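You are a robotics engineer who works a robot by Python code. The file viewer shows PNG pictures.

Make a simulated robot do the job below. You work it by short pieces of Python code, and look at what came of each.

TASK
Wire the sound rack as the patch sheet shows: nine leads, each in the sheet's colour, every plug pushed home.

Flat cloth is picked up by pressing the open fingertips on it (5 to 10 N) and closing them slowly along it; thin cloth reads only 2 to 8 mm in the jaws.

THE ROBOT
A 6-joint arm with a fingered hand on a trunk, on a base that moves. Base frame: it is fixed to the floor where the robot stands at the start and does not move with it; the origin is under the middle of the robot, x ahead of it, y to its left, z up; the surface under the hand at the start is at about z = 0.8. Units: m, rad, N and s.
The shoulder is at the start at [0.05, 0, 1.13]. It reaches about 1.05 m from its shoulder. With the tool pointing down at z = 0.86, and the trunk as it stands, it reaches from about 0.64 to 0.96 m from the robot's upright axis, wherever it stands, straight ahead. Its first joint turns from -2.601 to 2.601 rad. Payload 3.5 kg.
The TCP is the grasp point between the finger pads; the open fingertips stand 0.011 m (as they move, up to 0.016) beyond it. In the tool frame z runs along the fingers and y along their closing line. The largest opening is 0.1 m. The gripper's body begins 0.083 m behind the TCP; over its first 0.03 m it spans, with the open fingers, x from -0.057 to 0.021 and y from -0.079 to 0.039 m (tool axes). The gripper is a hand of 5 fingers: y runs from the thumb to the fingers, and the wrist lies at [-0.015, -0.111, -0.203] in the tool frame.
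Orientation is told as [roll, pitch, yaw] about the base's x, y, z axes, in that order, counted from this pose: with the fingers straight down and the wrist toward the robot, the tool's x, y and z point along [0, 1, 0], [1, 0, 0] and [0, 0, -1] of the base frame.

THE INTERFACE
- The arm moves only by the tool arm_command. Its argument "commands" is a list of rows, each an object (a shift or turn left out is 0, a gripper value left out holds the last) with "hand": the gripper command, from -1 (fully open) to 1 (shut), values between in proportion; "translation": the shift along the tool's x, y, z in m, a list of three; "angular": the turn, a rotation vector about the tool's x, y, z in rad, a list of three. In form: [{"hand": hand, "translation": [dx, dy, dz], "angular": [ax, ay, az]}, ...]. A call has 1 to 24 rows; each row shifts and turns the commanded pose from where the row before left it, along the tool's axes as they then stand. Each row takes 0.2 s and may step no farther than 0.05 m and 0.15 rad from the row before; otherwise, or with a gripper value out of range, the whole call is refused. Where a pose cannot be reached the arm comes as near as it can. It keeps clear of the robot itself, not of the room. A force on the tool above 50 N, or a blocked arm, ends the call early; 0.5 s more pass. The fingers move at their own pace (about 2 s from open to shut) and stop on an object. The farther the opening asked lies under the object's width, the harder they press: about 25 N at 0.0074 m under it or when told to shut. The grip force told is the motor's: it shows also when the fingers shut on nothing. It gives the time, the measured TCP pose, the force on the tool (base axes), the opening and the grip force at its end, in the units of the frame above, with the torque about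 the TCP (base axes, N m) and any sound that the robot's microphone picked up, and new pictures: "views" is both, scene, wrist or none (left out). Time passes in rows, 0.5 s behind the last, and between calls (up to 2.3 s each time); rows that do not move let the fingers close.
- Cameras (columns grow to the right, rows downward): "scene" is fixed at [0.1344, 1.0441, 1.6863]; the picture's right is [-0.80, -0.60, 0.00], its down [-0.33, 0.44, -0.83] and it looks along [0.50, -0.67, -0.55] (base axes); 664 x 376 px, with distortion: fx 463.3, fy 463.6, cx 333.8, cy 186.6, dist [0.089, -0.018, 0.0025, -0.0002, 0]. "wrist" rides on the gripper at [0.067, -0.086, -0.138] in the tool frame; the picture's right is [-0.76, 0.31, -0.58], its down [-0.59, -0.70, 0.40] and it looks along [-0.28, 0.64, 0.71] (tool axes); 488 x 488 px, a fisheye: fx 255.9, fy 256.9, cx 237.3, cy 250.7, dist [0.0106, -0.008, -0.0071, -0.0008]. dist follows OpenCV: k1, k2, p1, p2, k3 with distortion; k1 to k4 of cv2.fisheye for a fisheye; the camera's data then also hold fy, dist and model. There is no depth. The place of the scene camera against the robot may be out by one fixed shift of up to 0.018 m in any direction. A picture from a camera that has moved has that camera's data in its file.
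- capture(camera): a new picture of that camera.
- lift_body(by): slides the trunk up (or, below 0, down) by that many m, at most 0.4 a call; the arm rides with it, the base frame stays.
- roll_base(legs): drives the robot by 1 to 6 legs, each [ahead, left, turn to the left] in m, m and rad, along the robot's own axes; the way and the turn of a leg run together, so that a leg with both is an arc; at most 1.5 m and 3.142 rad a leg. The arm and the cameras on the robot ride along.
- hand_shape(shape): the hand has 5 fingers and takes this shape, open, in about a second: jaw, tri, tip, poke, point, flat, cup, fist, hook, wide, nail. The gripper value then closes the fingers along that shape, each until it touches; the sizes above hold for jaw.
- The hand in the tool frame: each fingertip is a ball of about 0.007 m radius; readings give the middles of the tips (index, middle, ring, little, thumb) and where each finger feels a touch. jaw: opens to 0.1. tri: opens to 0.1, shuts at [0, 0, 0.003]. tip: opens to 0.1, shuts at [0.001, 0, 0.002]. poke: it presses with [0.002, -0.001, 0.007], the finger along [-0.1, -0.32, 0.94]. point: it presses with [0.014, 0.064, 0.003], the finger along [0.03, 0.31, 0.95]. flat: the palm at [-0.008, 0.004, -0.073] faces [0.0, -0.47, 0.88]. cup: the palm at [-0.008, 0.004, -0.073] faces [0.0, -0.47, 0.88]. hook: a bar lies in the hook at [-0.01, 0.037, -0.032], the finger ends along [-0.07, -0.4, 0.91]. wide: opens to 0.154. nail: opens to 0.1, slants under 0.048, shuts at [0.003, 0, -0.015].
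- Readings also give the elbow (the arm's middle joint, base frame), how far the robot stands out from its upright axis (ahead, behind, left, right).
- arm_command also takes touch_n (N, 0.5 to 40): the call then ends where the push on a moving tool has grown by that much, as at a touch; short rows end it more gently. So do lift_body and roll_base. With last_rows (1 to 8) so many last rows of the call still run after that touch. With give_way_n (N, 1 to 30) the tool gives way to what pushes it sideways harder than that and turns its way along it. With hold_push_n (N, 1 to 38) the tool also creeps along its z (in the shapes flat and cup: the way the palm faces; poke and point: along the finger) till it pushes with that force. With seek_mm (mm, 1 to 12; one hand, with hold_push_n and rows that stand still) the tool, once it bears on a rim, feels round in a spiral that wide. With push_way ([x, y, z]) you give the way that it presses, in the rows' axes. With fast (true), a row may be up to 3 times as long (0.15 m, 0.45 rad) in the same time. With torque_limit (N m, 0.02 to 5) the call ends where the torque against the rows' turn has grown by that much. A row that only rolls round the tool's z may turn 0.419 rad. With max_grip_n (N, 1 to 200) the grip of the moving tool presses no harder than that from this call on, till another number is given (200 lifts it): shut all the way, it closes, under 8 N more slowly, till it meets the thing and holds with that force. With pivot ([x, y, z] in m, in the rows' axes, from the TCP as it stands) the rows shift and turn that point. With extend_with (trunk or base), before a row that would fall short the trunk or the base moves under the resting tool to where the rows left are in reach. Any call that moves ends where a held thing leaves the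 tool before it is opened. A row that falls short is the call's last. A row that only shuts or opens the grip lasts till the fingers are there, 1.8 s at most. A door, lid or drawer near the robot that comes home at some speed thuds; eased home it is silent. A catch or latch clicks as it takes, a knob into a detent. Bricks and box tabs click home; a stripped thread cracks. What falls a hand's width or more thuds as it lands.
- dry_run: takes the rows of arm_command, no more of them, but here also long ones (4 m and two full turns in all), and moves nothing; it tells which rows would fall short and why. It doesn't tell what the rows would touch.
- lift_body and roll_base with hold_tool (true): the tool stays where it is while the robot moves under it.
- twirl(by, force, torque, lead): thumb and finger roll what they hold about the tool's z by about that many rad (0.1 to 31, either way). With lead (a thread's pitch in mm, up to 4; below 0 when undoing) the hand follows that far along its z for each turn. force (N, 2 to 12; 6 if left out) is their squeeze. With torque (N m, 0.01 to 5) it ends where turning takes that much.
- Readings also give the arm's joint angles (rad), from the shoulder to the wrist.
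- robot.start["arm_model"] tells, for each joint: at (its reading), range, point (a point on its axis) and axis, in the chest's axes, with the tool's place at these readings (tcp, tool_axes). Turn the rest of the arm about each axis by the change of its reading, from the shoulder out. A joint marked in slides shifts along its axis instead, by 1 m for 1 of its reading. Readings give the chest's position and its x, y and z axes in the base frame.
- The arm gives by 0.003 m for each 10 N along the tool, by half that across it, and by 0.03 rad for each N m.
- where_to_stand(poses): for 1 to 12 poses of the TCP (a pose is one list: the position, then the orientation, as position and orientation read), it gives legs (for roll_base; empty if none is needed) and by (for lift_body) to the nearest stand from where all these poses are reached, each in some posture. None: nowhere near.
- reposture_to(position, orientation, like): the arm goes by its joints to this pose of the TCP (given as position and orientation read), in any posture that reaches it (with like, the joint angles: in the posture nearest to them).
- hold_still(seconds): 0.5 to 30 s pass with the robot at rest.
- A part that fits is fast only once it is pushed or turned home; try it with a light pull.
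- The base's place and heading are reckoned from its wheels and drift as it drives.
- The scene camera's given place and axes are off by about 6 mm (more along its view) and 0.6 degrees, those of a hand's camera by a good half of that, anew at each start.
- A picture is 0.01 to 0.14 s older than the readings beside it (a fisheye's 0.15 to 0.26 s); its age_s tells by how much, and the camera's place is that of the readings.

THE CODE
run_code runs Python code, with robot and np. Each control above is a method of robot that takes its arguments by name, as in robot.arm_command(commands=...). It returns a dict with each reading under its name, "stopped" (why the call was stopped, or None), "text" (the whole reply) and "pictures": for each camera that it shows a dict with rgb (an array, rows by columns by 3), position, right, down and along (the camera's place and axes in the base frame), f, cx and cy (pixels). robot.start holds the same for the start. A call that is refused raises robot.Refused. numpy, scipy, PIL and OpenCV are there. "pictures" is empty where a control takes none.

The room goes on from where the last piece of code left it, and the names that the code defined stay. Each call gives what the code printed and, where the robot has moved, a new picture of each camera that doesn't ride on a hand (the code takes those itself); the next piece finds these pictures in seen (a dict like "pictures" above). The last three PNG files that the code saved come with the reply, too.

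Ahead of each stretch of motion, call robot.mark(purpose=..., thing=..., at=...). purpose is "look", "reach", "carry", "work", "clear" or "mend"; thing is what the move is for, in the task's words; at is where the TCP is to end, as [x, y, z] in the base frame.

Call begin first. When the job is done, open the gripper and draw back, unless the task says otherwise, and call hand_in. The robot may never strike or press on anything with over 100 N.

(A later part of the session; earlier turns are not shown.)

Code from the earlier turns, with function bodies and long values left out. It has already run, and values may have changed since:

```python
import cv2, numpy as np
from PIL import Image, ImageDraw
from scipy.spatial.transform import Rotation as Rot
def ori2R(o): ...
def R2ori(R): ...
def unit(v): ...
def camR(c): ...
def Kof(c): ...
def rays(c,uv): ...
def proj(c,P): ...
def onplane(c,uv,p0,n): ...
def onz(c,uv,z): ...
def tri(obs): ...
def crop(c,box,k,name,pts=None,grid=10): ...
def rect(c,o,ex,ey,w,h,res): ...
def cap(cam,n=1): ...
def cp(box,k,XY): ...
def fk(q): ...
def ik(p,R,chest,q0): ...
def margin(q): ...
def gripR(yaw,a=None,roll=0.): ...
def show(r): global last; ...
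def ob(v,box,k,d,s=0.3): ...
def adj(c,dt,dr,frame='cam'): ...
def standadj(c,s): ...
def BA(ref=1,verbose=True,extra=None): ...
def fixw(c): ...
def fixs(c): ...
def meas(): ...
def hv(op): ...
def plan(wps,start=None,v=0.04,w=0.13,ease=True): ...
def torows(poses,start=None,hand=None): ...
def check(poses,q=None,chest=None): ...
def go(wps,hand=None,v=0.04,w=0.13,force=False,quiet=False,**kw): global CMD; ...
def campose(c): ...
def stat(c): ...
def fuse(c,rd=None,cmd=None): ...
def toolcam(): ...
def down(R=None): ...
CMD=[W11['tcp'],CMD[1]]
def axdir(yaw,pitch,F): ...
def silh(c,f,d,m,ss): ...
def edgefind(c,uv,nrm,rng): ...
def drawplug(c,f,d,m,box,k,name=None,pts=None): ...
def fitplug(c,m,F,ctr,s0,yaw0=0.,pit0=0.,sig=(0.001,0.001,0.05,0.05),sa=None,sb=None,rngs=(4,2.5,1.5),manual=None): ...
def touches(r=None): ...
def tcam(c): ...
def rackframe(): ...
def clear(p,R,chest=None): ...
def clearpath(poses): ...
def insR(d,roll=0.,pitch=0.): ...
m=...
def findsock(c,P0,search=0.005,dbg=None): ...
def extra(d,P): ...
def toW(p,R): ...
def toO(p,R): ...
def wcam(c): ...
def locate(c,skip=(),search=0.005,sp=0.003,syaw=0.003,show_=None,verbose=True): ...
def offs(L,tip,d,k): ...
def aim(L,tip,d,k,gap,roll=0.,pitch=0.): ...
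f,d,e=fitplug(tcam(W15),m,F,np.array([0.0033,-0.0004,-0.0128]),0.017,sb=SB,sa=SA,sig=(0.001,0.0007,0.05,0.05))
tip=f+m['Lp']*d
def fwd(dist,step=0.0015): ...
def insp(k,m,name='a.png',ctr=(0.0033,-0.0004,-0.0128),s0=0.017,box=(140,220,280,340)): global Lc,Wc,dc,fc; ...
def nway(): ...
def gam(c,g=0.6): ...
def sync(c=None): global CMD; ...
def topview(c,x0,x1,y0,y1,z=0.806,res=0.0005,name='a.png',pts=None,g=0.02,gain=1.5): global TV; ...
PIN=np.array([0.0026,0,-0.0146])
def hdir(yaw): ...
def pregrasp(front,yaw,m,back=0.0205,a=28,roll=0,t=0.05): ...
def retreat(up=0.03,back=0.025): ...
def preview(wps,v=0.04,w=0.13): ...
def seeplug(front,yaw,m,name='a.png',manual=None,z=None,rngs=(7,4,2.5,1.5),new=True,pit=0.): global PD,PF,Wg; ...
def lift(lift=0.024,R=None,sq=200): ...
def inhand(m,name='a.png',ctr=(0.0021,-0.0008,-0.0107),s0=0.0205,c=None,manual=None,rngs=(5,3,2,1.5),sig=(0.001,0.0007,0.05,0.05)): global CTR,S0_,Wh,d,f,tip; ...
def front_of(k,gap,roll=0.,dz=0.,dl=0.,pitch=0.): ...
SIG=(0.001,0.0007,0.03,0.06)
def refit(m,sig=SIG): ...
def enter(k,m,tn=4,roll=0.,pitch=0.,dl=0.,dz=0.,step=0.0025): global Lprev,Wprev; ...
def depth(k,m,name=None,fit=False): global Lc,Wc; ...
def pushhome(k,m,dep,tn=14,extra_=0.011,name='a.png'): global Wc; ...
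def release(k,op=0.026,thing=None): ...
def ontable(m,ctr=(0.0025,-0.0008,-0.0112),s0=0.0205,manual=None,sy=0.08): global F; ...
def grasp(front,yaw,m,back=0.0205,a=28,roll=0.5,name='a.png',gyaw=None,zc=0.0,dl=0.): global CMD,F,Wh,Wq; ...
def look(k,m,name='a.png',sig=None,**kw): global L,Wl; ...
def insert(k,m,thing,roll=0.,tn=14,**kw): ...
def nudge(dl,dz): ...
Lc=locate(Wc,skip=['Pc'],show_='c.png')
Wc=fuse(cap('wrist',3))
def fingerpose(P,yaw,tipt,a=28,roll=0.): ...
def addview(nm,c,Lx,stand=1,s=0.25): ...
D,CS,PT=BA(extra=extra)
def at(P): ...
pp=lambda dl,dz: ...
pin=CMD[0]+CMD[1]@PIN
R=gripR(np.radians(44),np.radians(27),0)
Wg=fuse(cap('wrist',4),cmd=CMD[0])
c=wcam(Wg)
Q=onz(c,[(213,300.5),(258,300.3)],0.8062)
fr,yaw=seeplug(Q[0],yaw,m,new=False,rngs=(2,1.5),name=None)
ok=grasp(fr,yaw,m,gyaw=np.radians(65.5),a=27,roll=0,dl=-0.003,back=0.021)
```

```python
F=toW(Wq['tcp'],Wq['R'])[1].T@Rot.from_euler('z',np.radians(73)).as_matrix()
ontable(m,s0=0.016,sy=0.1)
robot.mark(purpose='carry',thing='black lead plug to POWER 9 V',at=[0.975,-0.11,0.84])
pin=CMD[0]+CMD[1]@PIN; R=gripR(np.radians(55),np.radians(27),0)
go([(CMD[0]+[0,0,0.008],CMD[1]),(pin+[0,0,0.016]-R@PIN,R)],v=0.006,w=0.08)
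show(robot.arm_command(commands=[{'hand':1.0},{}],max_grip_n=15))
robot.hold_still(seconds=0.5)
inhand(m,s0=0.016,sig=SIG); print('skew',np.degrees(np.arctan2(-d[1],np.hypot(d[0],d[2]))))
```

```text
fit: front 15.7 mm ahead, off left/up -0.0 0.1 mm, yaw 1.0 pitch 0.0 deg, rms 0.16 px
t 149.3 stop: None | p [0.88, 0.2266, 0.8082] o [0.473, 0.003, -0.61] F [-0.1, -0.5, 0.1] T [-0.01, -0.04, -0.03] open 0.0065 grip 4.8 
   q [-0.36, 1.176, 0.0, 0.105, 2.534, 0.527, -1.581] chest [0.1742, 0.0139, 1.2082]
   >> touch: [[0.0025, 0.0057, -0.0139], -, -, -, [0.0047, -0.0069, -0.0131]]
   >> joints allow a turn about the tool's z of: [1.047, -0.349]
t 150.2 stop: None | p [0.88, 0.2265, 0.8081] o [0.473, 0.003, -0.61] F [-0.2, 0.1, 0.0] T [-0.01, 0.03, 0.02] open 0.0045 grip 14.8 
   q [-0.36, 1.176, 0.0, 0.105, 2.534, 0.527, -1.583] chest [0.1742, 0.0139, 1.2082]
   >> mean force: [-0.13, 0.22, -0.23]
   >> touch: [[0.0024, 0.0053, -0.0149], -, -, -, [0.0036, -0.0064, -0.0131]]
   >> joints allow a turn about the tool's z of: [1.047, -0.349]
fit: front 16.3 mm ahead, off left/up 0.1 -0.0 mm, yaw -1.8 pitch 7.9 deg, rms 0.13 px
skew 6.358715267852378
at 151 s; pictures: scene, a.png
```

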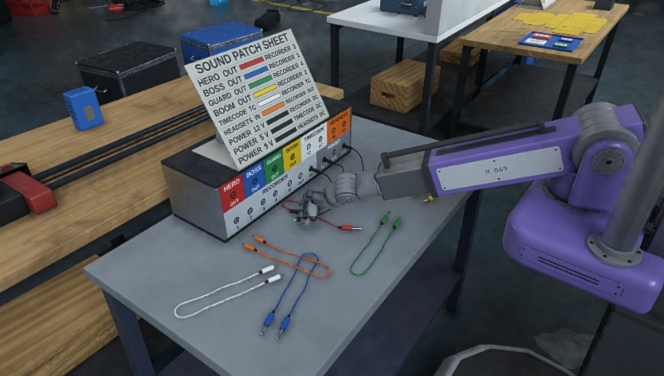

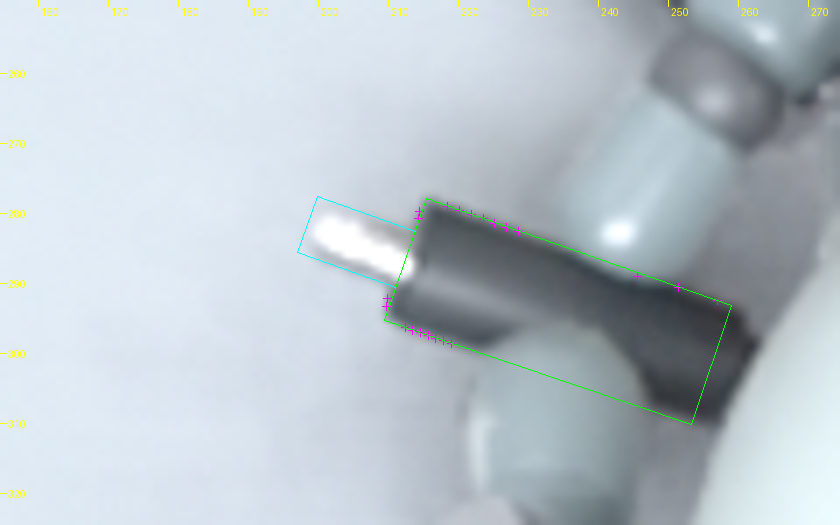

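```python
def setF(a,skew=0.):
    global F
    F=gripR(0,np.radians(a)).T@Rot.from_euler('z',np.radians(skew)).as_matrix()
setF(27,2.5); inhand(m,None,s0=0.016,sig=SIG,c=Wh)
k='Pb'
wps=[(np.array([0.87,0.15,0.87]),gripR(np.radians(35),np.radians(27))),(np.array([0.87,-0.07,0.89]),gripR(np.radians(5),np.radians(27))),front_of(k,0.04,dz=0.015),front_of(k,0.012)]
preview(wps,0.028,0.12); go(wps,v=0.028,w=0.12)
look(k,m)
Sx=fixs(cap('scene',5)); topview(Sx,0.70,1.02,-0.2,0.28,res=0.00045,name='b.png')
```

```text
fit: front 16.3 mm ahead, off left/up 0.2 0.0 mm, yaw -0.3 pitch 1.4 deg, rms 0.17 px
rows 17 margins [2.2096 0.5257 0.0607 0.3638 1.0068 1.478 ] jump 0.09 q [ 0.0219  1.2849  0.      0.1981  2.352   0.9974 -1.0871] {'wrist': 0.083, 'base': 0.068, 'cam': 0.014, 'fore': 0.147, 'palm': 0.046, 'kn': 0.068}
t 154.6 stop: None | p [0.9729, -0.1137, 0.836] o [0.442, 0.001, -1.577] F [0.3, 0.3, -1.1] T [-0.01, 0.02, 0.01] open 0.0043 grip 15.2 
   q [0.019, 1.283, 0.0, 0.197, 2.354, 0.997, -1.089] chest [0.1746, 0.0132, 1.2082]
   >> touch: [[0.0026, 0.0054, -0.014], -, -, -, [0.0039, -0.0076, -0.0136]]
   >> joints allow a turn about the tool's z of: [1.047, -1.047]
   off by [-0.0014 -0.0014 -0.0049]
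locate ['T_DC', 'H_IN', 'H_DC', 'Pb'] shift mm [0.9 0.8 1.1] rot deg [-0.02  0.06  0.07] max res px 0.12
fit: front 16.5 mm ahead, off left/up -0.0 -0.0 mm, yaw -0.7 pitch 1.9 deg, rms 0.05 px
pin vs Pb: gap 12.0 left -1.3 up -3.6 mm; axis yaw -0.3 pitch 0.1 deg
at 155 s; pictures: scene, a.png, b.png
```

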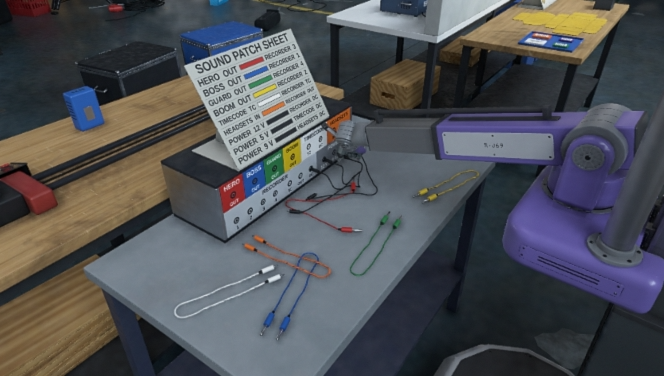

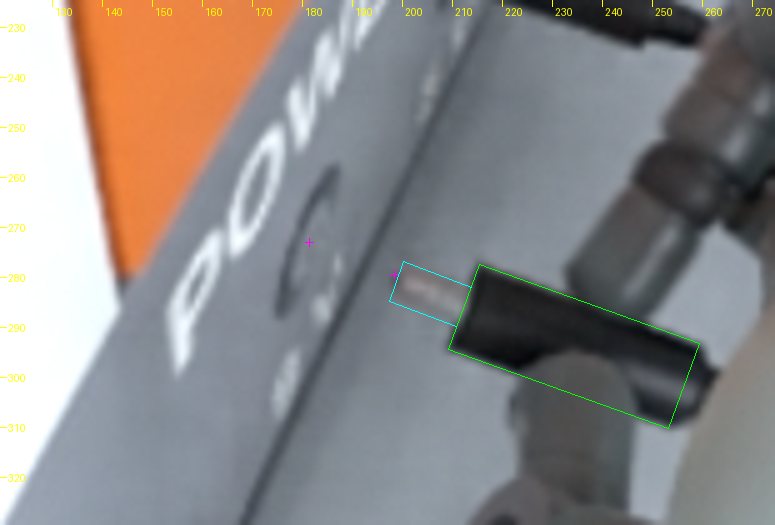

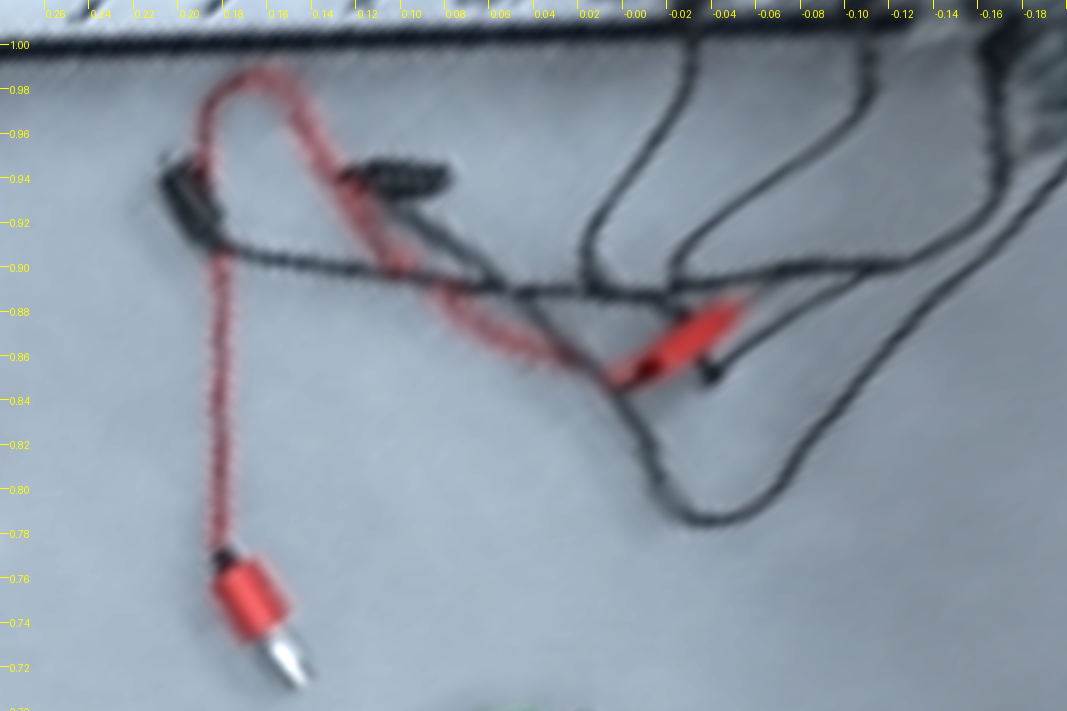

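```python
def pushhome(k,m,dep,tn=18,extra_=0.013,name='a.png'):
    global Wc
    r=show(robot.arm_command(commands=[{'hand':1.0}]+fwd(max(0,m['Lp']-dep)+extra_,0.0018),touch_n=tn,max_grip_n=200)); 
    Wc=fuse(cap('wrist',3)); crop(gam(Wc),(185,255,275,325),6,name); return 'snap' in r['text']
ok=insert(k,m,'black lead plug into POWER 9 V',tn=18)
```

```text
t 156.8 stop: stopped in row 6: the force on the tool changed by as much as was asked; the commanded pose now lies on the row's line, as far along as the tool got | p [0.9857, -0.112, 0.8404] o [0.442, 0.001, -1.569] F [-2.4, 0.3, 0.0] T [-0.02, -0.07, -0.01] open 0.0042 grip 14.9 
   q [0.017, 1.292, 0.0, 0.208, 2.358, 1.0, -1.101] chest [0.1743, 0.0132, 1.2082]
   >> touch: [[0.0025, 0.0064, -0.0139], -, -, -, [0.0047, -0.0052, -0.0124]]
   >> joints allow a turn about the tool's z of: [1.047, -1.047]
   >> stopped in row 6: the force on the tool changed by as much as was asked; the commanded pose now lies on the row's line, as far along as the tool got
pin vs Pb: gap -0.8 left 0.7 up 0.3 mm; axis yaw 0.2 pitch 0.1 deg
pin vs Pb: gap -0.8 left 0.7 up 0.2 mm; axis yaw 0.1 pitch 0.1 deg
NOT IN
at 157 s; pictures: scene, a.png
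```

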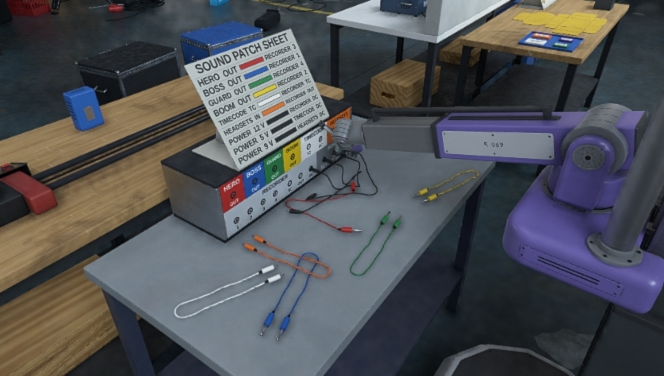

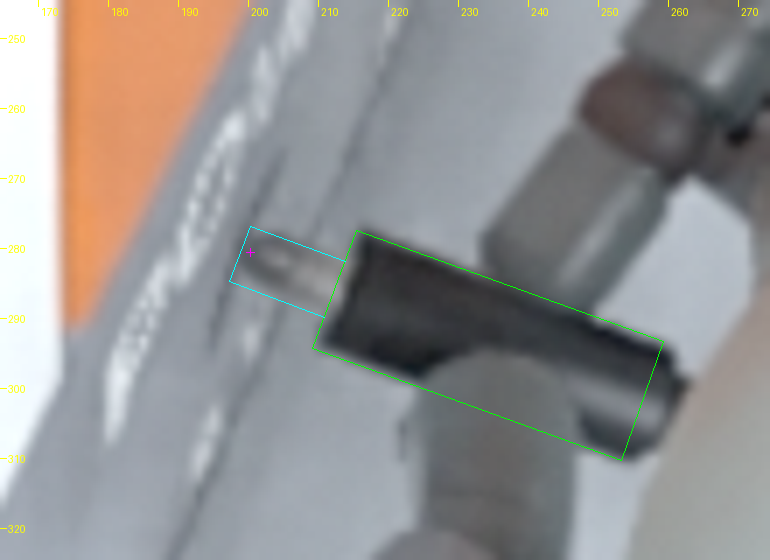

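```python
def tctr():
    t=touches(); c=(np.array(t[0])+t[4])/2; dd=F[:,0]; c=c+np.array([-0.0003,0,0.0005]); c=c-dd*((c-np.array([0.0021,0,-0.0107]))@dd); c[1]=c[1]*0.5-0.0004; return c
print(tctr())
inhand(m,None,tctr(),0.016,c=Wc,sig=SIG); e=offs(Lc,tip,d,k); n,l=rackframe()
robot.mark(purpose='mend',thing='black lead plug into POWER 9 V',at=[0.99,-0.113,0.838])
show(robot.arm_command(commands=fwd(-0.003,0.003)+nudge(-e@l,-e[2]-0.0005)+[{}]+fwd(0.012,0.002),touch_n=5))
dep=depth(k,m,'a.png')
```

```text
[ 0.0032 -0.0001 -0.0127]
fit: front 15.9 mm ahead, off left/up 1.7 -0.3 mm, yaw -1.1 pitch 3.0 deg, rms 0.07 px
pin vs Pb: gap -0.2 left 1.6 up 2.7 mm; axis yaw -0.2 pitch 1.3 deg
t 159.0 stop: stopped in row 8: the force on the tool changed by as much as was asked; the commanded pose now lies on the row's line, as far along as the tool got | p [0.989, -0.1132, 0.838] o [0.442, 0.001, -1.569] F [-1.8, 0.3, -0.1] T [0.0, -0.02, 0.01] open 0.0038 grip 14.8 
   q [0.021, 1.288, 0.0, 0.213, 2.358, 0.995, -1.101] chest [0.1745, 0.0132, 1.2082]
   >> touch: [[0.0033, 0.0049, -0.0147], -, -, -, [0.0063, -0.0064, -0.0121]]
   >> joints allow a turn about the tool's z of: [1.047, -1.047]
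   >> stopped in row 8: the force on the tool changed by as much as was asked; the commanded pose now lies on the row's line, as far along as the tool got
pin vs Pb: gap -3.1 left -0.5 up -0.3 mm; axis yaw -0.2 pitch 1.4 deg
at 159 s; pictures: scene, a.png
```

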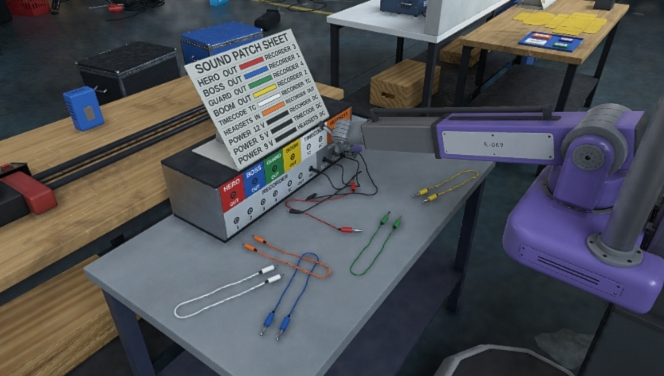

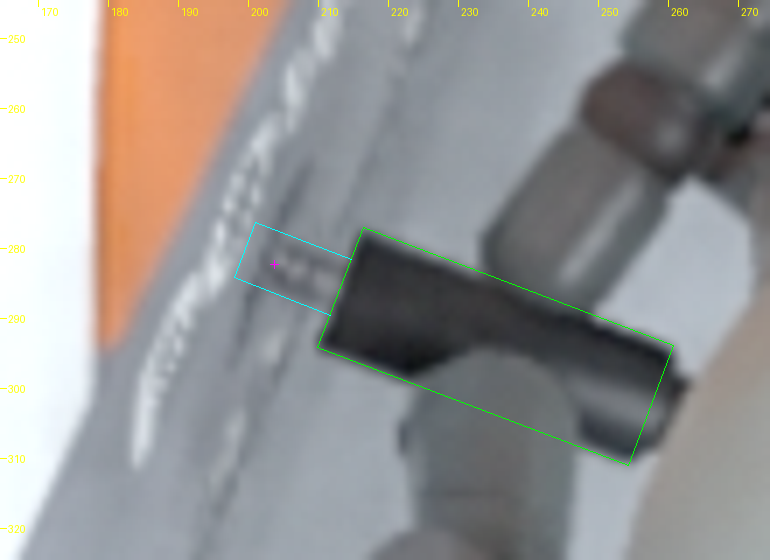

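```python
robot.mark(purpose='work',thing='black lead plug into POWER 9 V',at=[0.996,-0.113,0.838])
print(pushhome(k,m,dep,tn=17))
```

```text
t 161.5 stop: stopped in row 10: the force on the tool changed by as much as was asked; the commanded pose now lies on the row's line, as far along as the tool got | p [0.9938, -0.1128, 0.8384] o [0.448, 0.0, -1.574] F [-6.3, 0.2, 1.2] T [-0.01, -0.08, -0.02] open 0.003 grip 25.0 
   q [0.019, 1.292, 0.0, 0.216, 2.356, 0.998, -1.094] chest [0.1739, 0.0133, 1.2082]
   >> touch: [[0.002, 0.0045, -0.0131], -, -, -, [0.0013, -0.0051, -0.0129]]
   >> joints allow a turn about the tool's z of: [1.047, -1.047]
   >> stopped in row 10: the force on the tool changed by as much as was asked; the commanded pose now lies on the row's line, as far along as the tool got
False
at 161 s; pictures: scene, a.png
```

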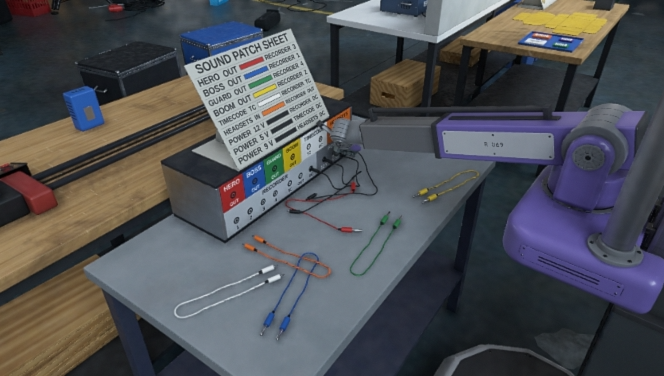

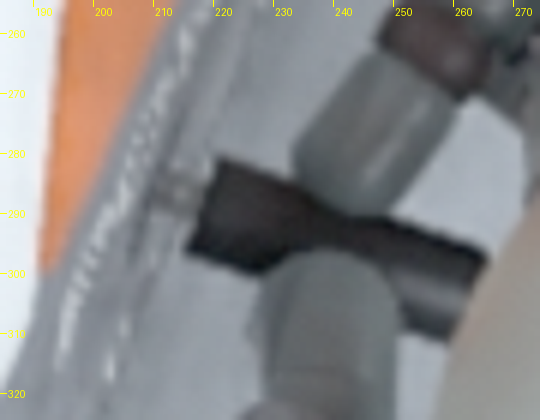

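```python
def twist(deg,push=14,step=2.0,pre=2,post=2):
    ax=np.array(nway()); k_=int(np.ceil(abs(deg)/step)); piv=[float(x) for x in f]
    rows=[{}]*pre+[{'angular':[float(x) for x in ax*np.radians(deg)/k_]} for i in range(k_)]+[{}]*post
    return show(robot.arm_command(commands=rows,hold_push_n=push,push_way=[float(x) for x in ax],pivot=piv))
print(Rot.from_matrix(gripR(0,roll=0.1)@gripR(0).T).as_rotvec())
r=twist(12)
Wc=fuse(cap('wrist',3)); crop(gam(Wc),(185,255,275,325),8,'a.png')
```

```text
[ 0.1  0.  -0. ]
t 163.6 stop: None | p [0.9941, -0.1111, 0.8394] o [0.435, 0.209, -1.573] F [-14.7, -0.2, 1.2] T [0.01, -0.16, -0.04] open 0.0032 grip 24.5 
   q [0.073, 1.321, 0.0, 0.218, 2.62, 0.974, -1.234] chest [0.1733, 0.0132, 1.2087]
   >> mean force: [-13.91, -0.54, 1.88]
   >> touch: [[0.0017, 0.0053, -0.0124], -, -, -, [0.0, -0.0063, -0.0126]]
   >> joints allow a turn about the tool's z of: [0.698, -0.873]
at 164 s; pictures: scene, a.png
```

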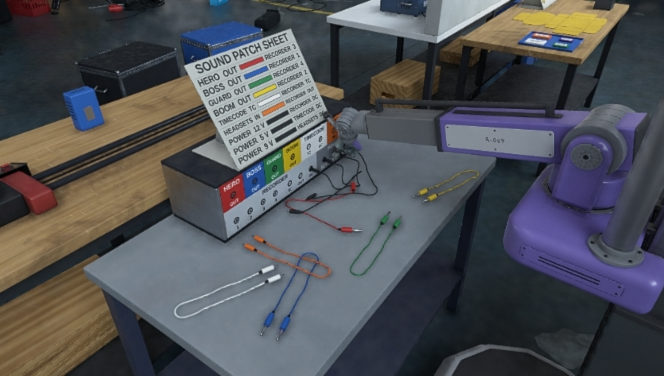

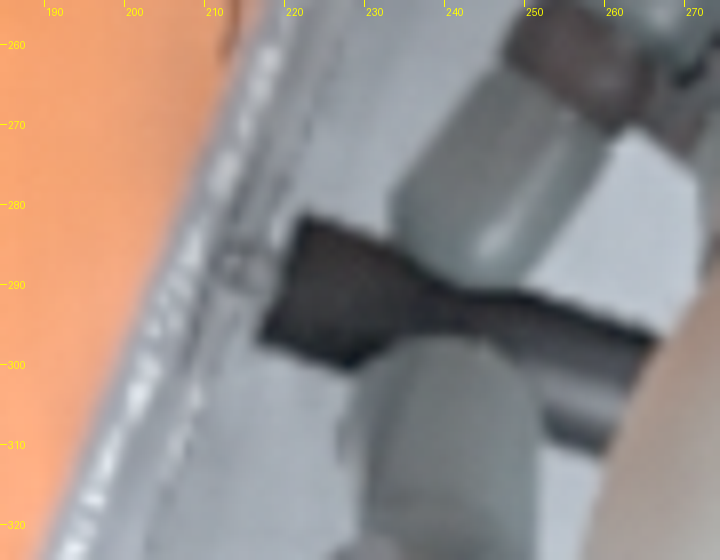

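```python
def rock(dl,dz,push=11,hold=3):
    rows=nudge(dl/2,dz/2)*2+[{}]*hold
    return show(robot.arm_command(commands=rows,hold_push_n=push,push_way=nway()))
x0=last['position'][0]
for dl,dz in ((-0.0012,-0.001),(0.0,0.0026),(0.0026,0.0),(0.0,-0.0026)):
    r=rock(dl,dz)
    if 'snap' in r['text'] or r['position'][0]-x0>0.0028: break
Wc=fuse(cap('wrist',3)); crop(gam(Wc),(185,255,275,325),8,'a.png')
```

```text
t 164.8 stop: None | p [0.9941, -0.1112, 0.8392] o [0.438, 0.209, -1.571] F [-11.0, 2.3, 4.5] T [-0.02, -0.14, -0.04] open 0.003 grip 25.2 
   q [0.073, 1.319, 0.0, 0.216, 2.62, 0.97, -1.236] chest [0.1736, 0.0136, 1.2088]
   >> mean force: [-11.77, 2.09, 4.0]
   >> touch: [[0.002, 0.005, -0.0125], -, -, -, [0.0011, -0.0066, -0.0112]]
   >> joints allow a turn about the tool's z of: [0.698, -0.873]
t 166.0 stop: None | p [0.9942, -0.1114, 0.8399] o [0.434, 0.212, -1.572] F [-10.0, 0.3, -0.1] T [0.0, -0.09, -0.08] open 0.003 grip 25.1 
   q [0.073, 1.323, 0.0, 0.216, 2.621, 0.974, -1.237] chest [0.1728, 0.0131, 1.2082]
   >> mean force: [-11.01, 1.64, -0.41]
   >> touch: [[0.0019, 0.004, -0.0126], -, -, -, [0.0013, -0.0057, -0.0118]]
   >> joints allow a turn about the tool's z of: [0.698, -0.873]
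t 167.3 stop: None | p [0.9959, -0.1107, 0.8389] o [0.434, 0.212, -1.575] F [-10.5, -1.8, 1.0] T [0.06, -0.12, -0.05] open 0.0031 grip 24.6 
   q [0.073, 1.323, 0.0, 0.218, 2.621, 0.977, -1.234] chest [0.1727, 0.0127, 1.2082]
   >> mean force: [-10.38, -2.5, 0.65]
   >> touch: [[0.0021, 0.0048, -0.0129], -, -, -, [0.0004, -0.0059, -0.0127]]
   >> joints allow a turn about the tool's z of: [0.698, -0.873]
t 168.5 stop: None | p [0.9962, -0.1098, 0.8385] o [0.436, 0.209, -1.573] F [-12.5, -1.7, 4.7] T [0.01, -0.11, -0.1] open 0.003 grip 25.0 
   q [0.073, 1.321, 0.0, 0.218, 2.62, 0.976, -1.232] chest [0.1723, 0.0129, 1.2083]
   >> mean force: [-10.31, -1.96, 4.13]
   >> touch: [[0.0016, 0.005, -0.0132], -, -, -, [0.0006, -0.0059, -0.0125]]
   >> joints allow a turn about the tool's z of: [0.698, -0.873]
at 169 s; pictures: scene, a.png
```

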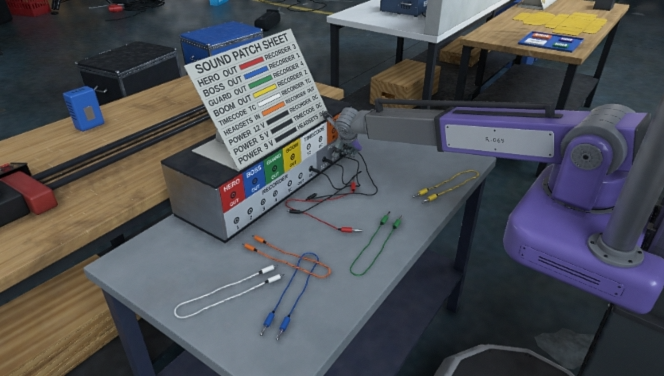

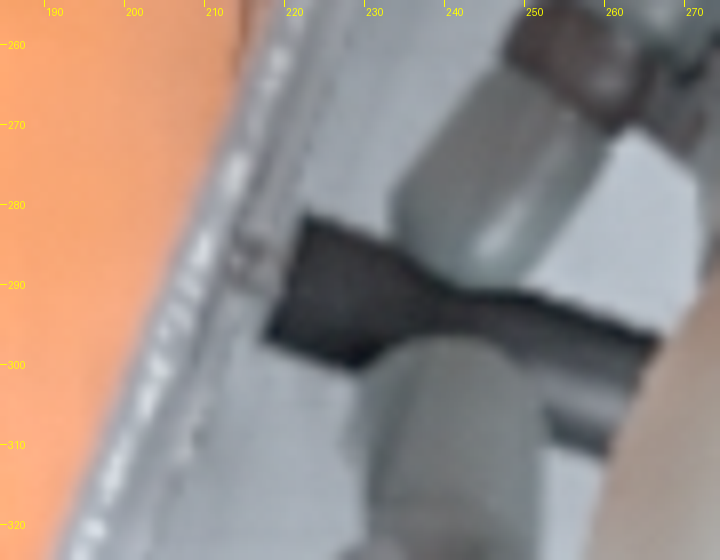

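```python
show(robot.arm_command(commands=fwd(-0.0033,0.004)+nudge(-0.0008,0.002)+[{'hand':1.0},{}],max_grip_n=2.5))
Wa=fuse(cap('wrist',2))
show(robot.arm_command(commands=fwd(-0.007,0.0018)+[{}]))
Wb=fuse(cap('wrist',2))
Image.fromarray(np.hstack([crop(gam(x),(185,255,275,325),8,None) for x in (Wa,Wb)])).save('a.png')
```

```text
t 169.9 stop: None | p [0.9957, -0.1094, 0.8392] o [0.435, 0.21, -1.572] F [-5.7, -0.6, 2.5] T [-0.01, -0.05, -0.08] open 0.0044 grip 3.3 
   q [0.073, 1.323, 0.0, 0.216, 2.621, 0.974, -1.237] chest [0.1732, 0.0131, 1.2082]
   >> mean force: [-5.44, -0.34, 2.06]
   >> touch: [[0.0027, 0.0051, -0.0141], -, -, -, [0.0001, -0.0058, -0.0144]]
   >> joints allow a turn about the tool's z of: [0.698, -0.873]
t 171.1 stop: None | p [0.9926, -0.1104, 0.8388] o [0.433, 0.21, -1.57] F [3.6, -0.2, 2.4] T [-0.01, 0.06, 0.01] open 0.0048 grip 2.6 
   q [0.073, 1.321, 0.0, 0.213, 2.621, 0.972, -1.239] chest [0.1743, 0.013, 1.2079]
   >> touch: [[0.0033, 0.0052, -0.0144], -, -, -, [0.0018, -0.0062, -0.013]]
   >> joints allow a turn about the tool's z of: [0.698, -0.873]
at 171 s; pictures: scene, a.png
```

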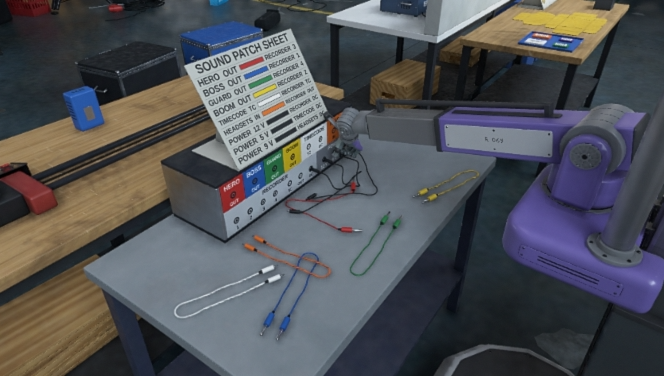

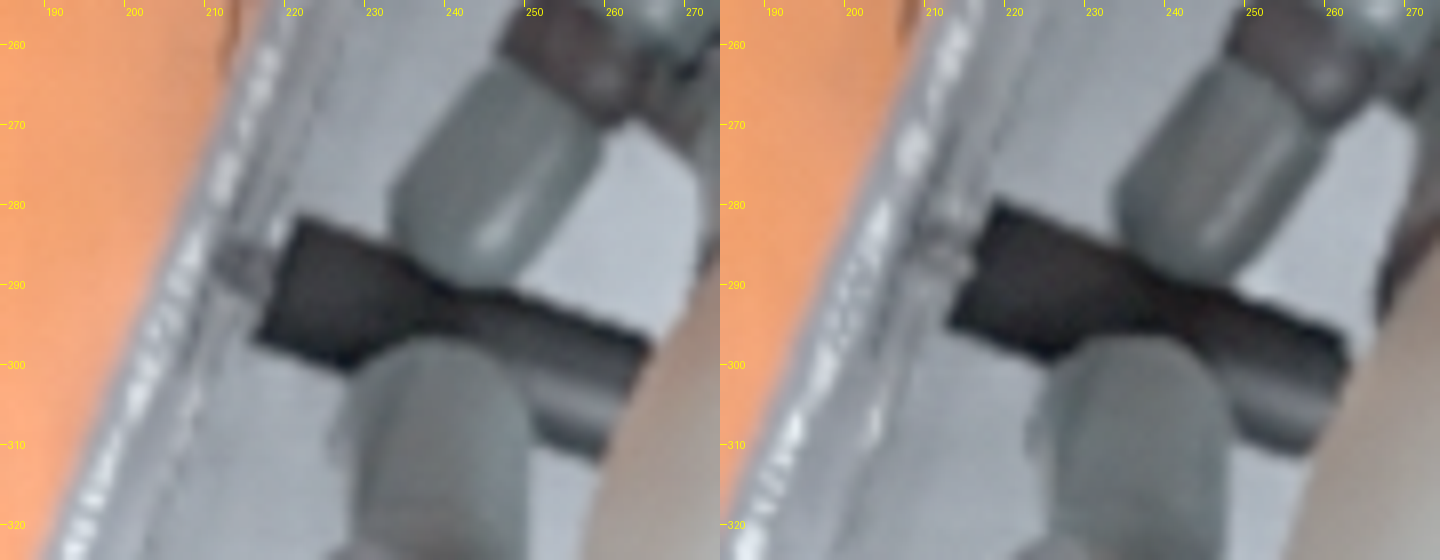

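```python
show(robot.arm_command(commands=[{'hand':hv(0.018)},{}]))
Wl=sync(fuse(cap('wrist',4))); L=locate(Wl,skip=[k],show_='b.png'); print(last['fingertips'])
pin=L['tcp']+L['R']@np.array([0.003,0,-0.0135]); e=pin-PT[k]; print('pinch vs socket',e@n,e@l,e[2])
crop(gam(L),(185,255,275,325),9,'a.png',pts=proj(L,[PT[k]-n*s for s in np.arange(0,0.05,0.005)]))
```

```text
t 173.6 stop: None | p [0.9935, -0.11, 0.8394] o [0.433, 0.21, -1.57] F [-0.1, 0.6, -0.1] T [0.01, -0.01, 0.0] open 0.0186 grip 0.1 
   q [0.073, 1.323, 0.0, 0.213, 2.623, 0.974, -1.239] chest [0.174, 0.013, 1.2078]
   >> mean force: [0.25, -0.01, 0.72]
   >> joints allow a turn about the tool's z of: [0.698, -0.873]
locate ['T_DC', 'H_IN', 'H_DC'] shift mm [0.4 0.3 0.1] rot deg [0.12 0.   0.03] max res px 0.34
[[0.0032, 0.017, -0.0138], [-0.0087, -0.0127, -0.0333], [-0.024, -0.0163, -0.0407], [-0.0334, -0.016, -0.049], [0.0027, -0.0176, -0.0156]]
pinch vs socket -0.018699432579787133 -0.00209715837104297 0.001310351674889576
at 174 s; pictures: scene, b.png, a.png
```

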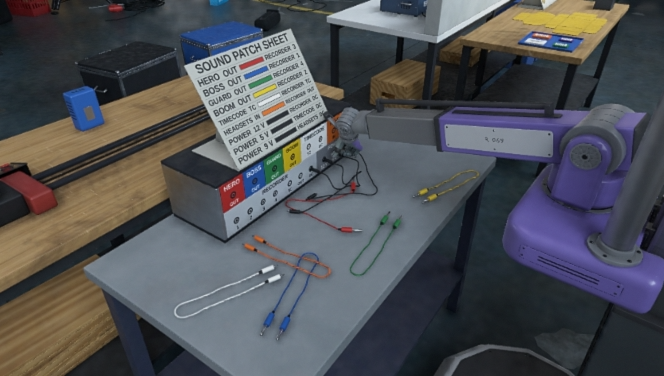

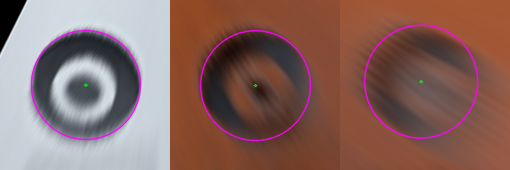

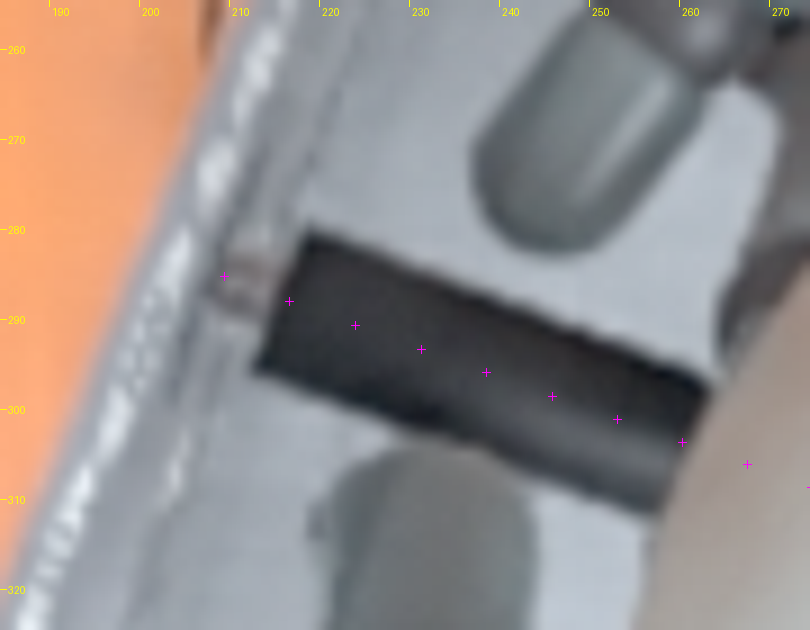

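```python
show(robot.arm_command(commands=[{'translation':[a+b for a,b in zip(fwd(-0.007,0.01)[0]['translation'],nudge(0.0008,0.001)[0]['translation'])]},{},{'hand':1.0},{},{},{}],max_grip_n=200,give_way_n=1))
robot.mark(purpose='work',thing='black lead plug into POWER 9 V',at=[0.993,-0.11,0.84])
r=show(robot.arm_command(commands=fwd(0.017,0.0015),touch_n=20,give_way_n=1.5))
Wc=fuse(cap('wrist',3)); crop(gam(Wc),(185,255,275,325),8,'a.png')
```

```text
t 175.7 stop: None | p [0.9868, -0.1088, 0.8412] o [0.435, 0.21, -1.57] F [-1.8, 0.5, 1.7] T [-0.01, -0.03, 0.06] open 0.0026 grip 12.7 
   q [0.073, 1.321, 0.0, 0.206, 2.621, 0.974, -1.239] chest [0.1738, 0.0131, 1.2079]
   >> mean force: [-0.46, 0.29, 0.5]
   >> touch: [[0.0002, 0.0053, -0.0092], -, -, -, [0.0019, -0.0057, -0.0081]]
   >> joints allow a turn about the tool's z of: [0.698, -0.873]
t 178.5 stop: None | p [0.9991, -0.1099, 0.8419] o [0.438, 0.215, -1.582] F [-10.5, 0.0, 4.0] T [0.0, -0.05, 0.06] open 0.0022 grip 25.9 
   q [0.073, 1.326, 0.0, 0.22, 2.623, 0.981, -1.227] chest [0.1729, 0.0126, 1.207]
   >> touch: [[-0.0003, 0.0048, -0.0098], -, -, -, [-0.0013, -0.0066, -0.0081]]
   >> joints allow a turn about the tool's z of: [0.698, -0.873]
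at 179 s; pictures: scene, a.png
```

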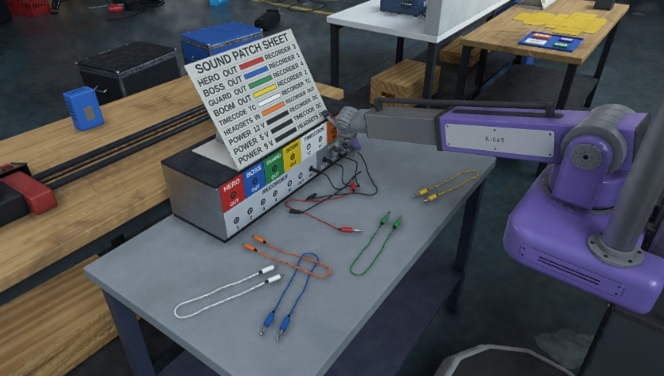

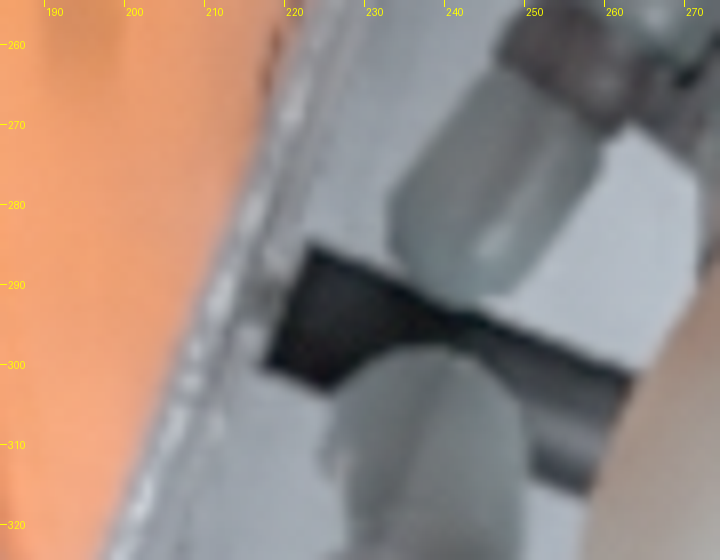

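```python
robot.mark(purpose='mend',thing='black lead plug in POWER 9 V',at=[0.975,-0.11,0.836])
show(robot.arm_command(commands=fwd(-0.004,0.004)+[{'hand':hv(0.02)}]))
Wl=sync(fuse(cap('wrist',3))); pw=CMD[0]+CMD[1]@np.array([0.003,-0.0005,-0.009]); print('pinch',pw-PT[k])
R=CMD[1]; tgt=CMD[0]+0.0055*R[:,2]; back=(tgt+R@PIN-PT[k])@n+0.0025+0.036; print(back)
go([(tgt-back*n,R)],v=0.006)
Wl=fuse(cap('wrist',4),cmd=CMD[0]); L=locate(Wl,skip=[k])
e=L['tcp']+L['R']@PIN-PT[k]; print('pinch vs socket',e@n,e@l,e[2])
crop(gam(L),(155,245,275,325),8,'a.png',pts=np.r_[proj(L,[PT[k]-n*s for s in np.arange(0,0.05,0.005)]),proj(L,[L['tcp']+L['R']@PIN])])
```

```text
t 180.3 stop: None | p [0.9994, -0.1101, 0.8417] o [0.438, 0.215, -1.583] F [0.5, 0.5, -0.8] T [-0.04, -0.01, 0.04] open 0.0204 grip 0.0 
   q [0.073, 1.326, 0.0, 0.218, 2.623, 0.979, -1.227] chest [0.1745, 0.013, 1.2081]
   >> joints allow a turn about the tool's z of: [0.698, -0.873]
pinch [-0.0111 -0.0026 -0.0003]
0.026891218497327007
t 182.0 stop: None | p [0.9769, -0.1107, 0.8352] o [0.438, 0.215, -1.583] F [-0.4, -0.2, 0.4] T [0.0, 0.01, -0.01] open 0.0202 grip 0.0 
   q [0.075, 1.309, 0.0, 0.197, 2.618, 0.963, -1.218] chest [0.1745, 0.013, 1.2081]
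   >> joints allow a turn about the tool's z of: [0.698, -0.873]
locate ['T_DC', 'H_IN', 'H_DC'] shift mm [0.4 1.  0.5] rot deg [ 0.01 -0.    0.16] max res px 0.09
pinch vs socket -0.03681122393488607 -0.001310707564834129 -0.0011104644081341153
at 182 s; pictures: scene, a.png
```

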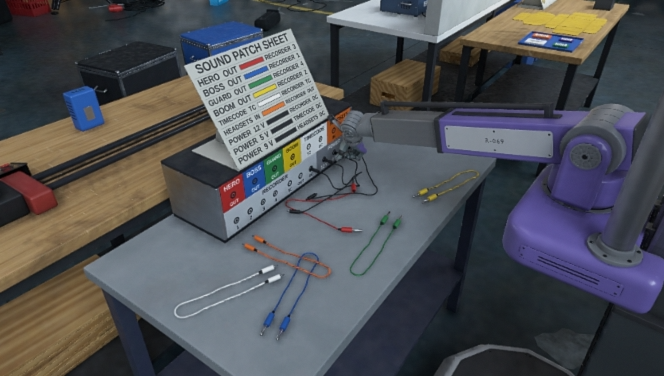

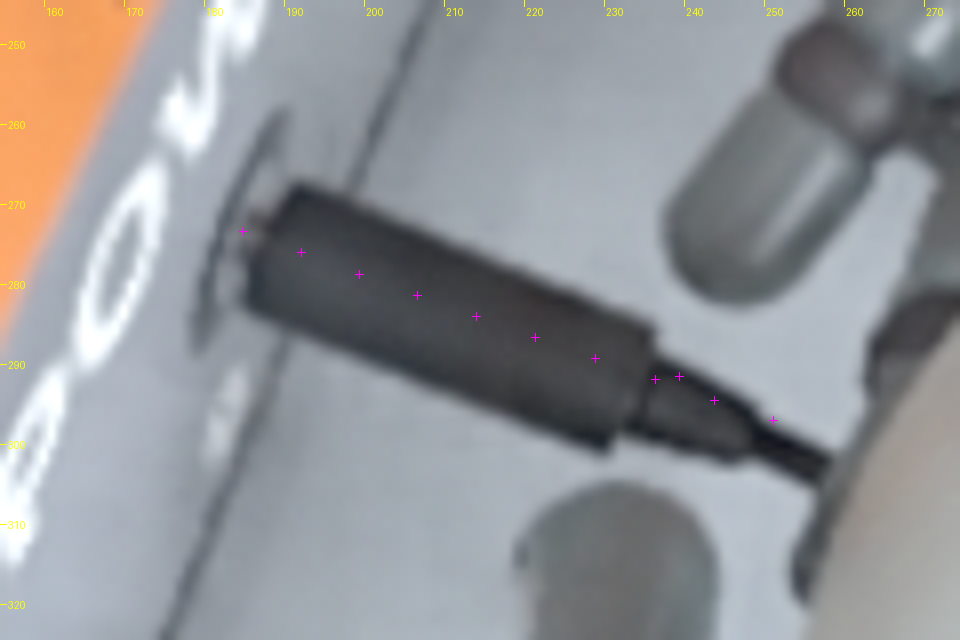

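```python
robot.mark(purpose='work',thing='black lead plug into POWER 9 V',at=[0.98,-0.11,0.836])
show(robot.arm_command(commands=nudge(0.001,0)+[{'hand':1.0},{},{}],max_grip_n=20))
r=show(robot.arm_command(commands=fwd(0.016,0.0015),touch_n=21))
Wc=fuse(cap('wrist',3)); crop(gam(Wc),(155,245,275,325),8,'a.png')
```

```text
t 184.1 stop: None | p [0.9765, -0.1087, 0.8374] o [0.44, 0.215, -1.583] F [-2.4, 0.5, 1.0] T [-0.01, -0.05, -0.04] open 0.0008 grip 16.9 
   q [0.073, 1.311, 0.0, 0.197, 2.618, 0.963, -1.218] chest [0.1742, 0.0131, 1.2081]
   >> mean force: [-2.39, -0.27, 0.06]
   >> touch: [[0.005, 0.0028, -0.0161], -, -, -, [0.0052, -0.0052, -0.0124]]
   >> joints allow a turn about the tool's z of: [0.698, -1.047]
t 186.6 stop: stopped in row 10: the force on the tool changed by as much as was asked; the commanded pose now lies on the row's line, as far along as the tool got | p [0.978, -0.1101, 0.8367] o [0.44, 0.214, -1.584] F [-8.3, -1.5, 0.1] T [0.01, -0.09, -0.07] open 0.0 grip 19.7 
   q [0.075, 1.312, 0.0, 0.199, 2.618, 0.965, -1.215] chest [0.1741, 0.0127, 1.2092]
   >> touch: [[0.0062, 0.0033, -0.0137], -, -, -, [0.0034, -0.0049, -0.0127]]
   >> joints allow a turn about the tool's z of: [0.698, -1.047]
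   >> heard: snap
   >> stopped in row 10: the force on the tool changed by as much as was asked; the commanded pose now lies on the row's line, as far along as the tool got
at 187 s; pictures: scene, a.png
```

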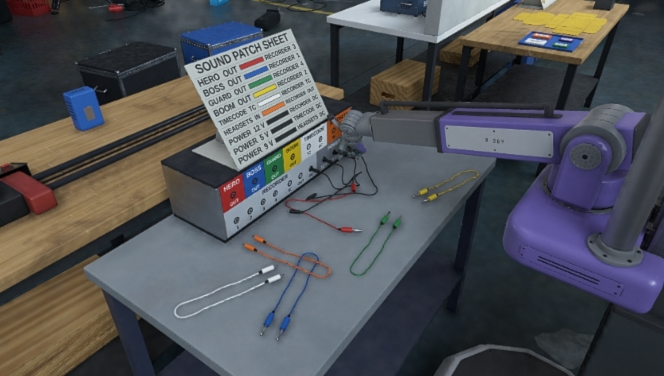

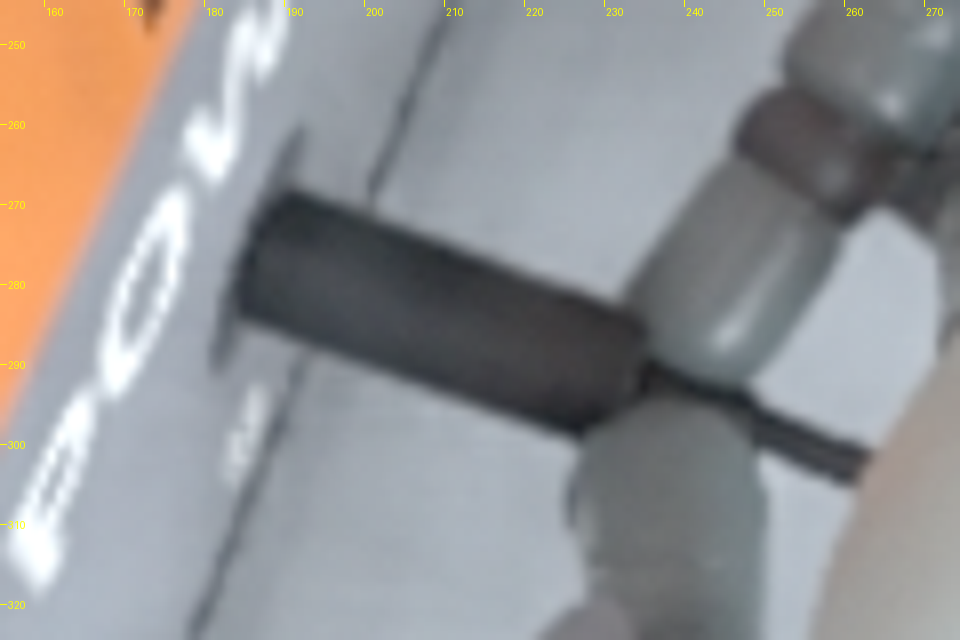

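```python
SIG=(0.001,0.0008,0.008,0.15)
release('Pb',0.023,'black lead plug in POWER 9 V')
robot.mark(purpose='reach',thing='black lead, second plug (HEADSETS DC)',at=[0.92,0.19,0.80])
wps=[retreat(0.045,0.01),(np.array([0.93,-0.09,0.925]),gripR(0.0,np.radians(27),0.15)),(np.array([0.89,-0.06,0.94]),gripR(0.0,np.radians(26),0.05))]
preview(wps); go(wps)
Wx=wcam(fuse(cap('wrist',5),cmd=CMD[0]))
crop(gam(Wx,0.8),(0,0,488,488),2,'b.png',grid=50)
Sx=fixs(cap('scene',6)); crop(gam(Sx,0.8),(275,150,395,240),9,'a.png')
```

```text
t 188.1 stop: None | p [0.9774, -0.1081, 0.8356] o [0.439, 0.216, -1.58] F [0.3, 0.3, 0.1] T [0.0, 0.01, 0.02] open 0.0231 grip 0.1 
   q [0.073, 1.312, 0.0, 0.199, 2.618, 0.967, -1.218] chest [0.1734, 0.0131, 1.2073]
   >> joints allow a turn about the tool's z of: [0.698, -1.047]
rows 6 margins [2.489  0.6701 0.0923 0.2276 0.8798 1.7492] jump 0.07 q [-0.0517  1.4189  0.      0.0923  2.4407  1.1273 -1.139 ] {'wrist': 0.11, 'base': 0.08, 'cam': 0.047, 'fore': 0.172, 'palm': 0.055, 'kn': 0.078}
t 189.8 stop: None | p [0.888, -0.0597, 0.9414] o [0.459, 0.045, -1.57] F [-0.3, -0.1, 0.5] T [0.02, 0.0, 0.03] open 0.0227 grip 0.1 
   q [-0.056, 1.419, 0.0, 0.087, 2.431, 1.124, -1.131] chest [0.1732, 0.0132, 1.2073]
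   >> joints allow a turn about the tool's z of: [0.873, -1.047]
at 190 s; pictures: scene, b.png, a.png
```

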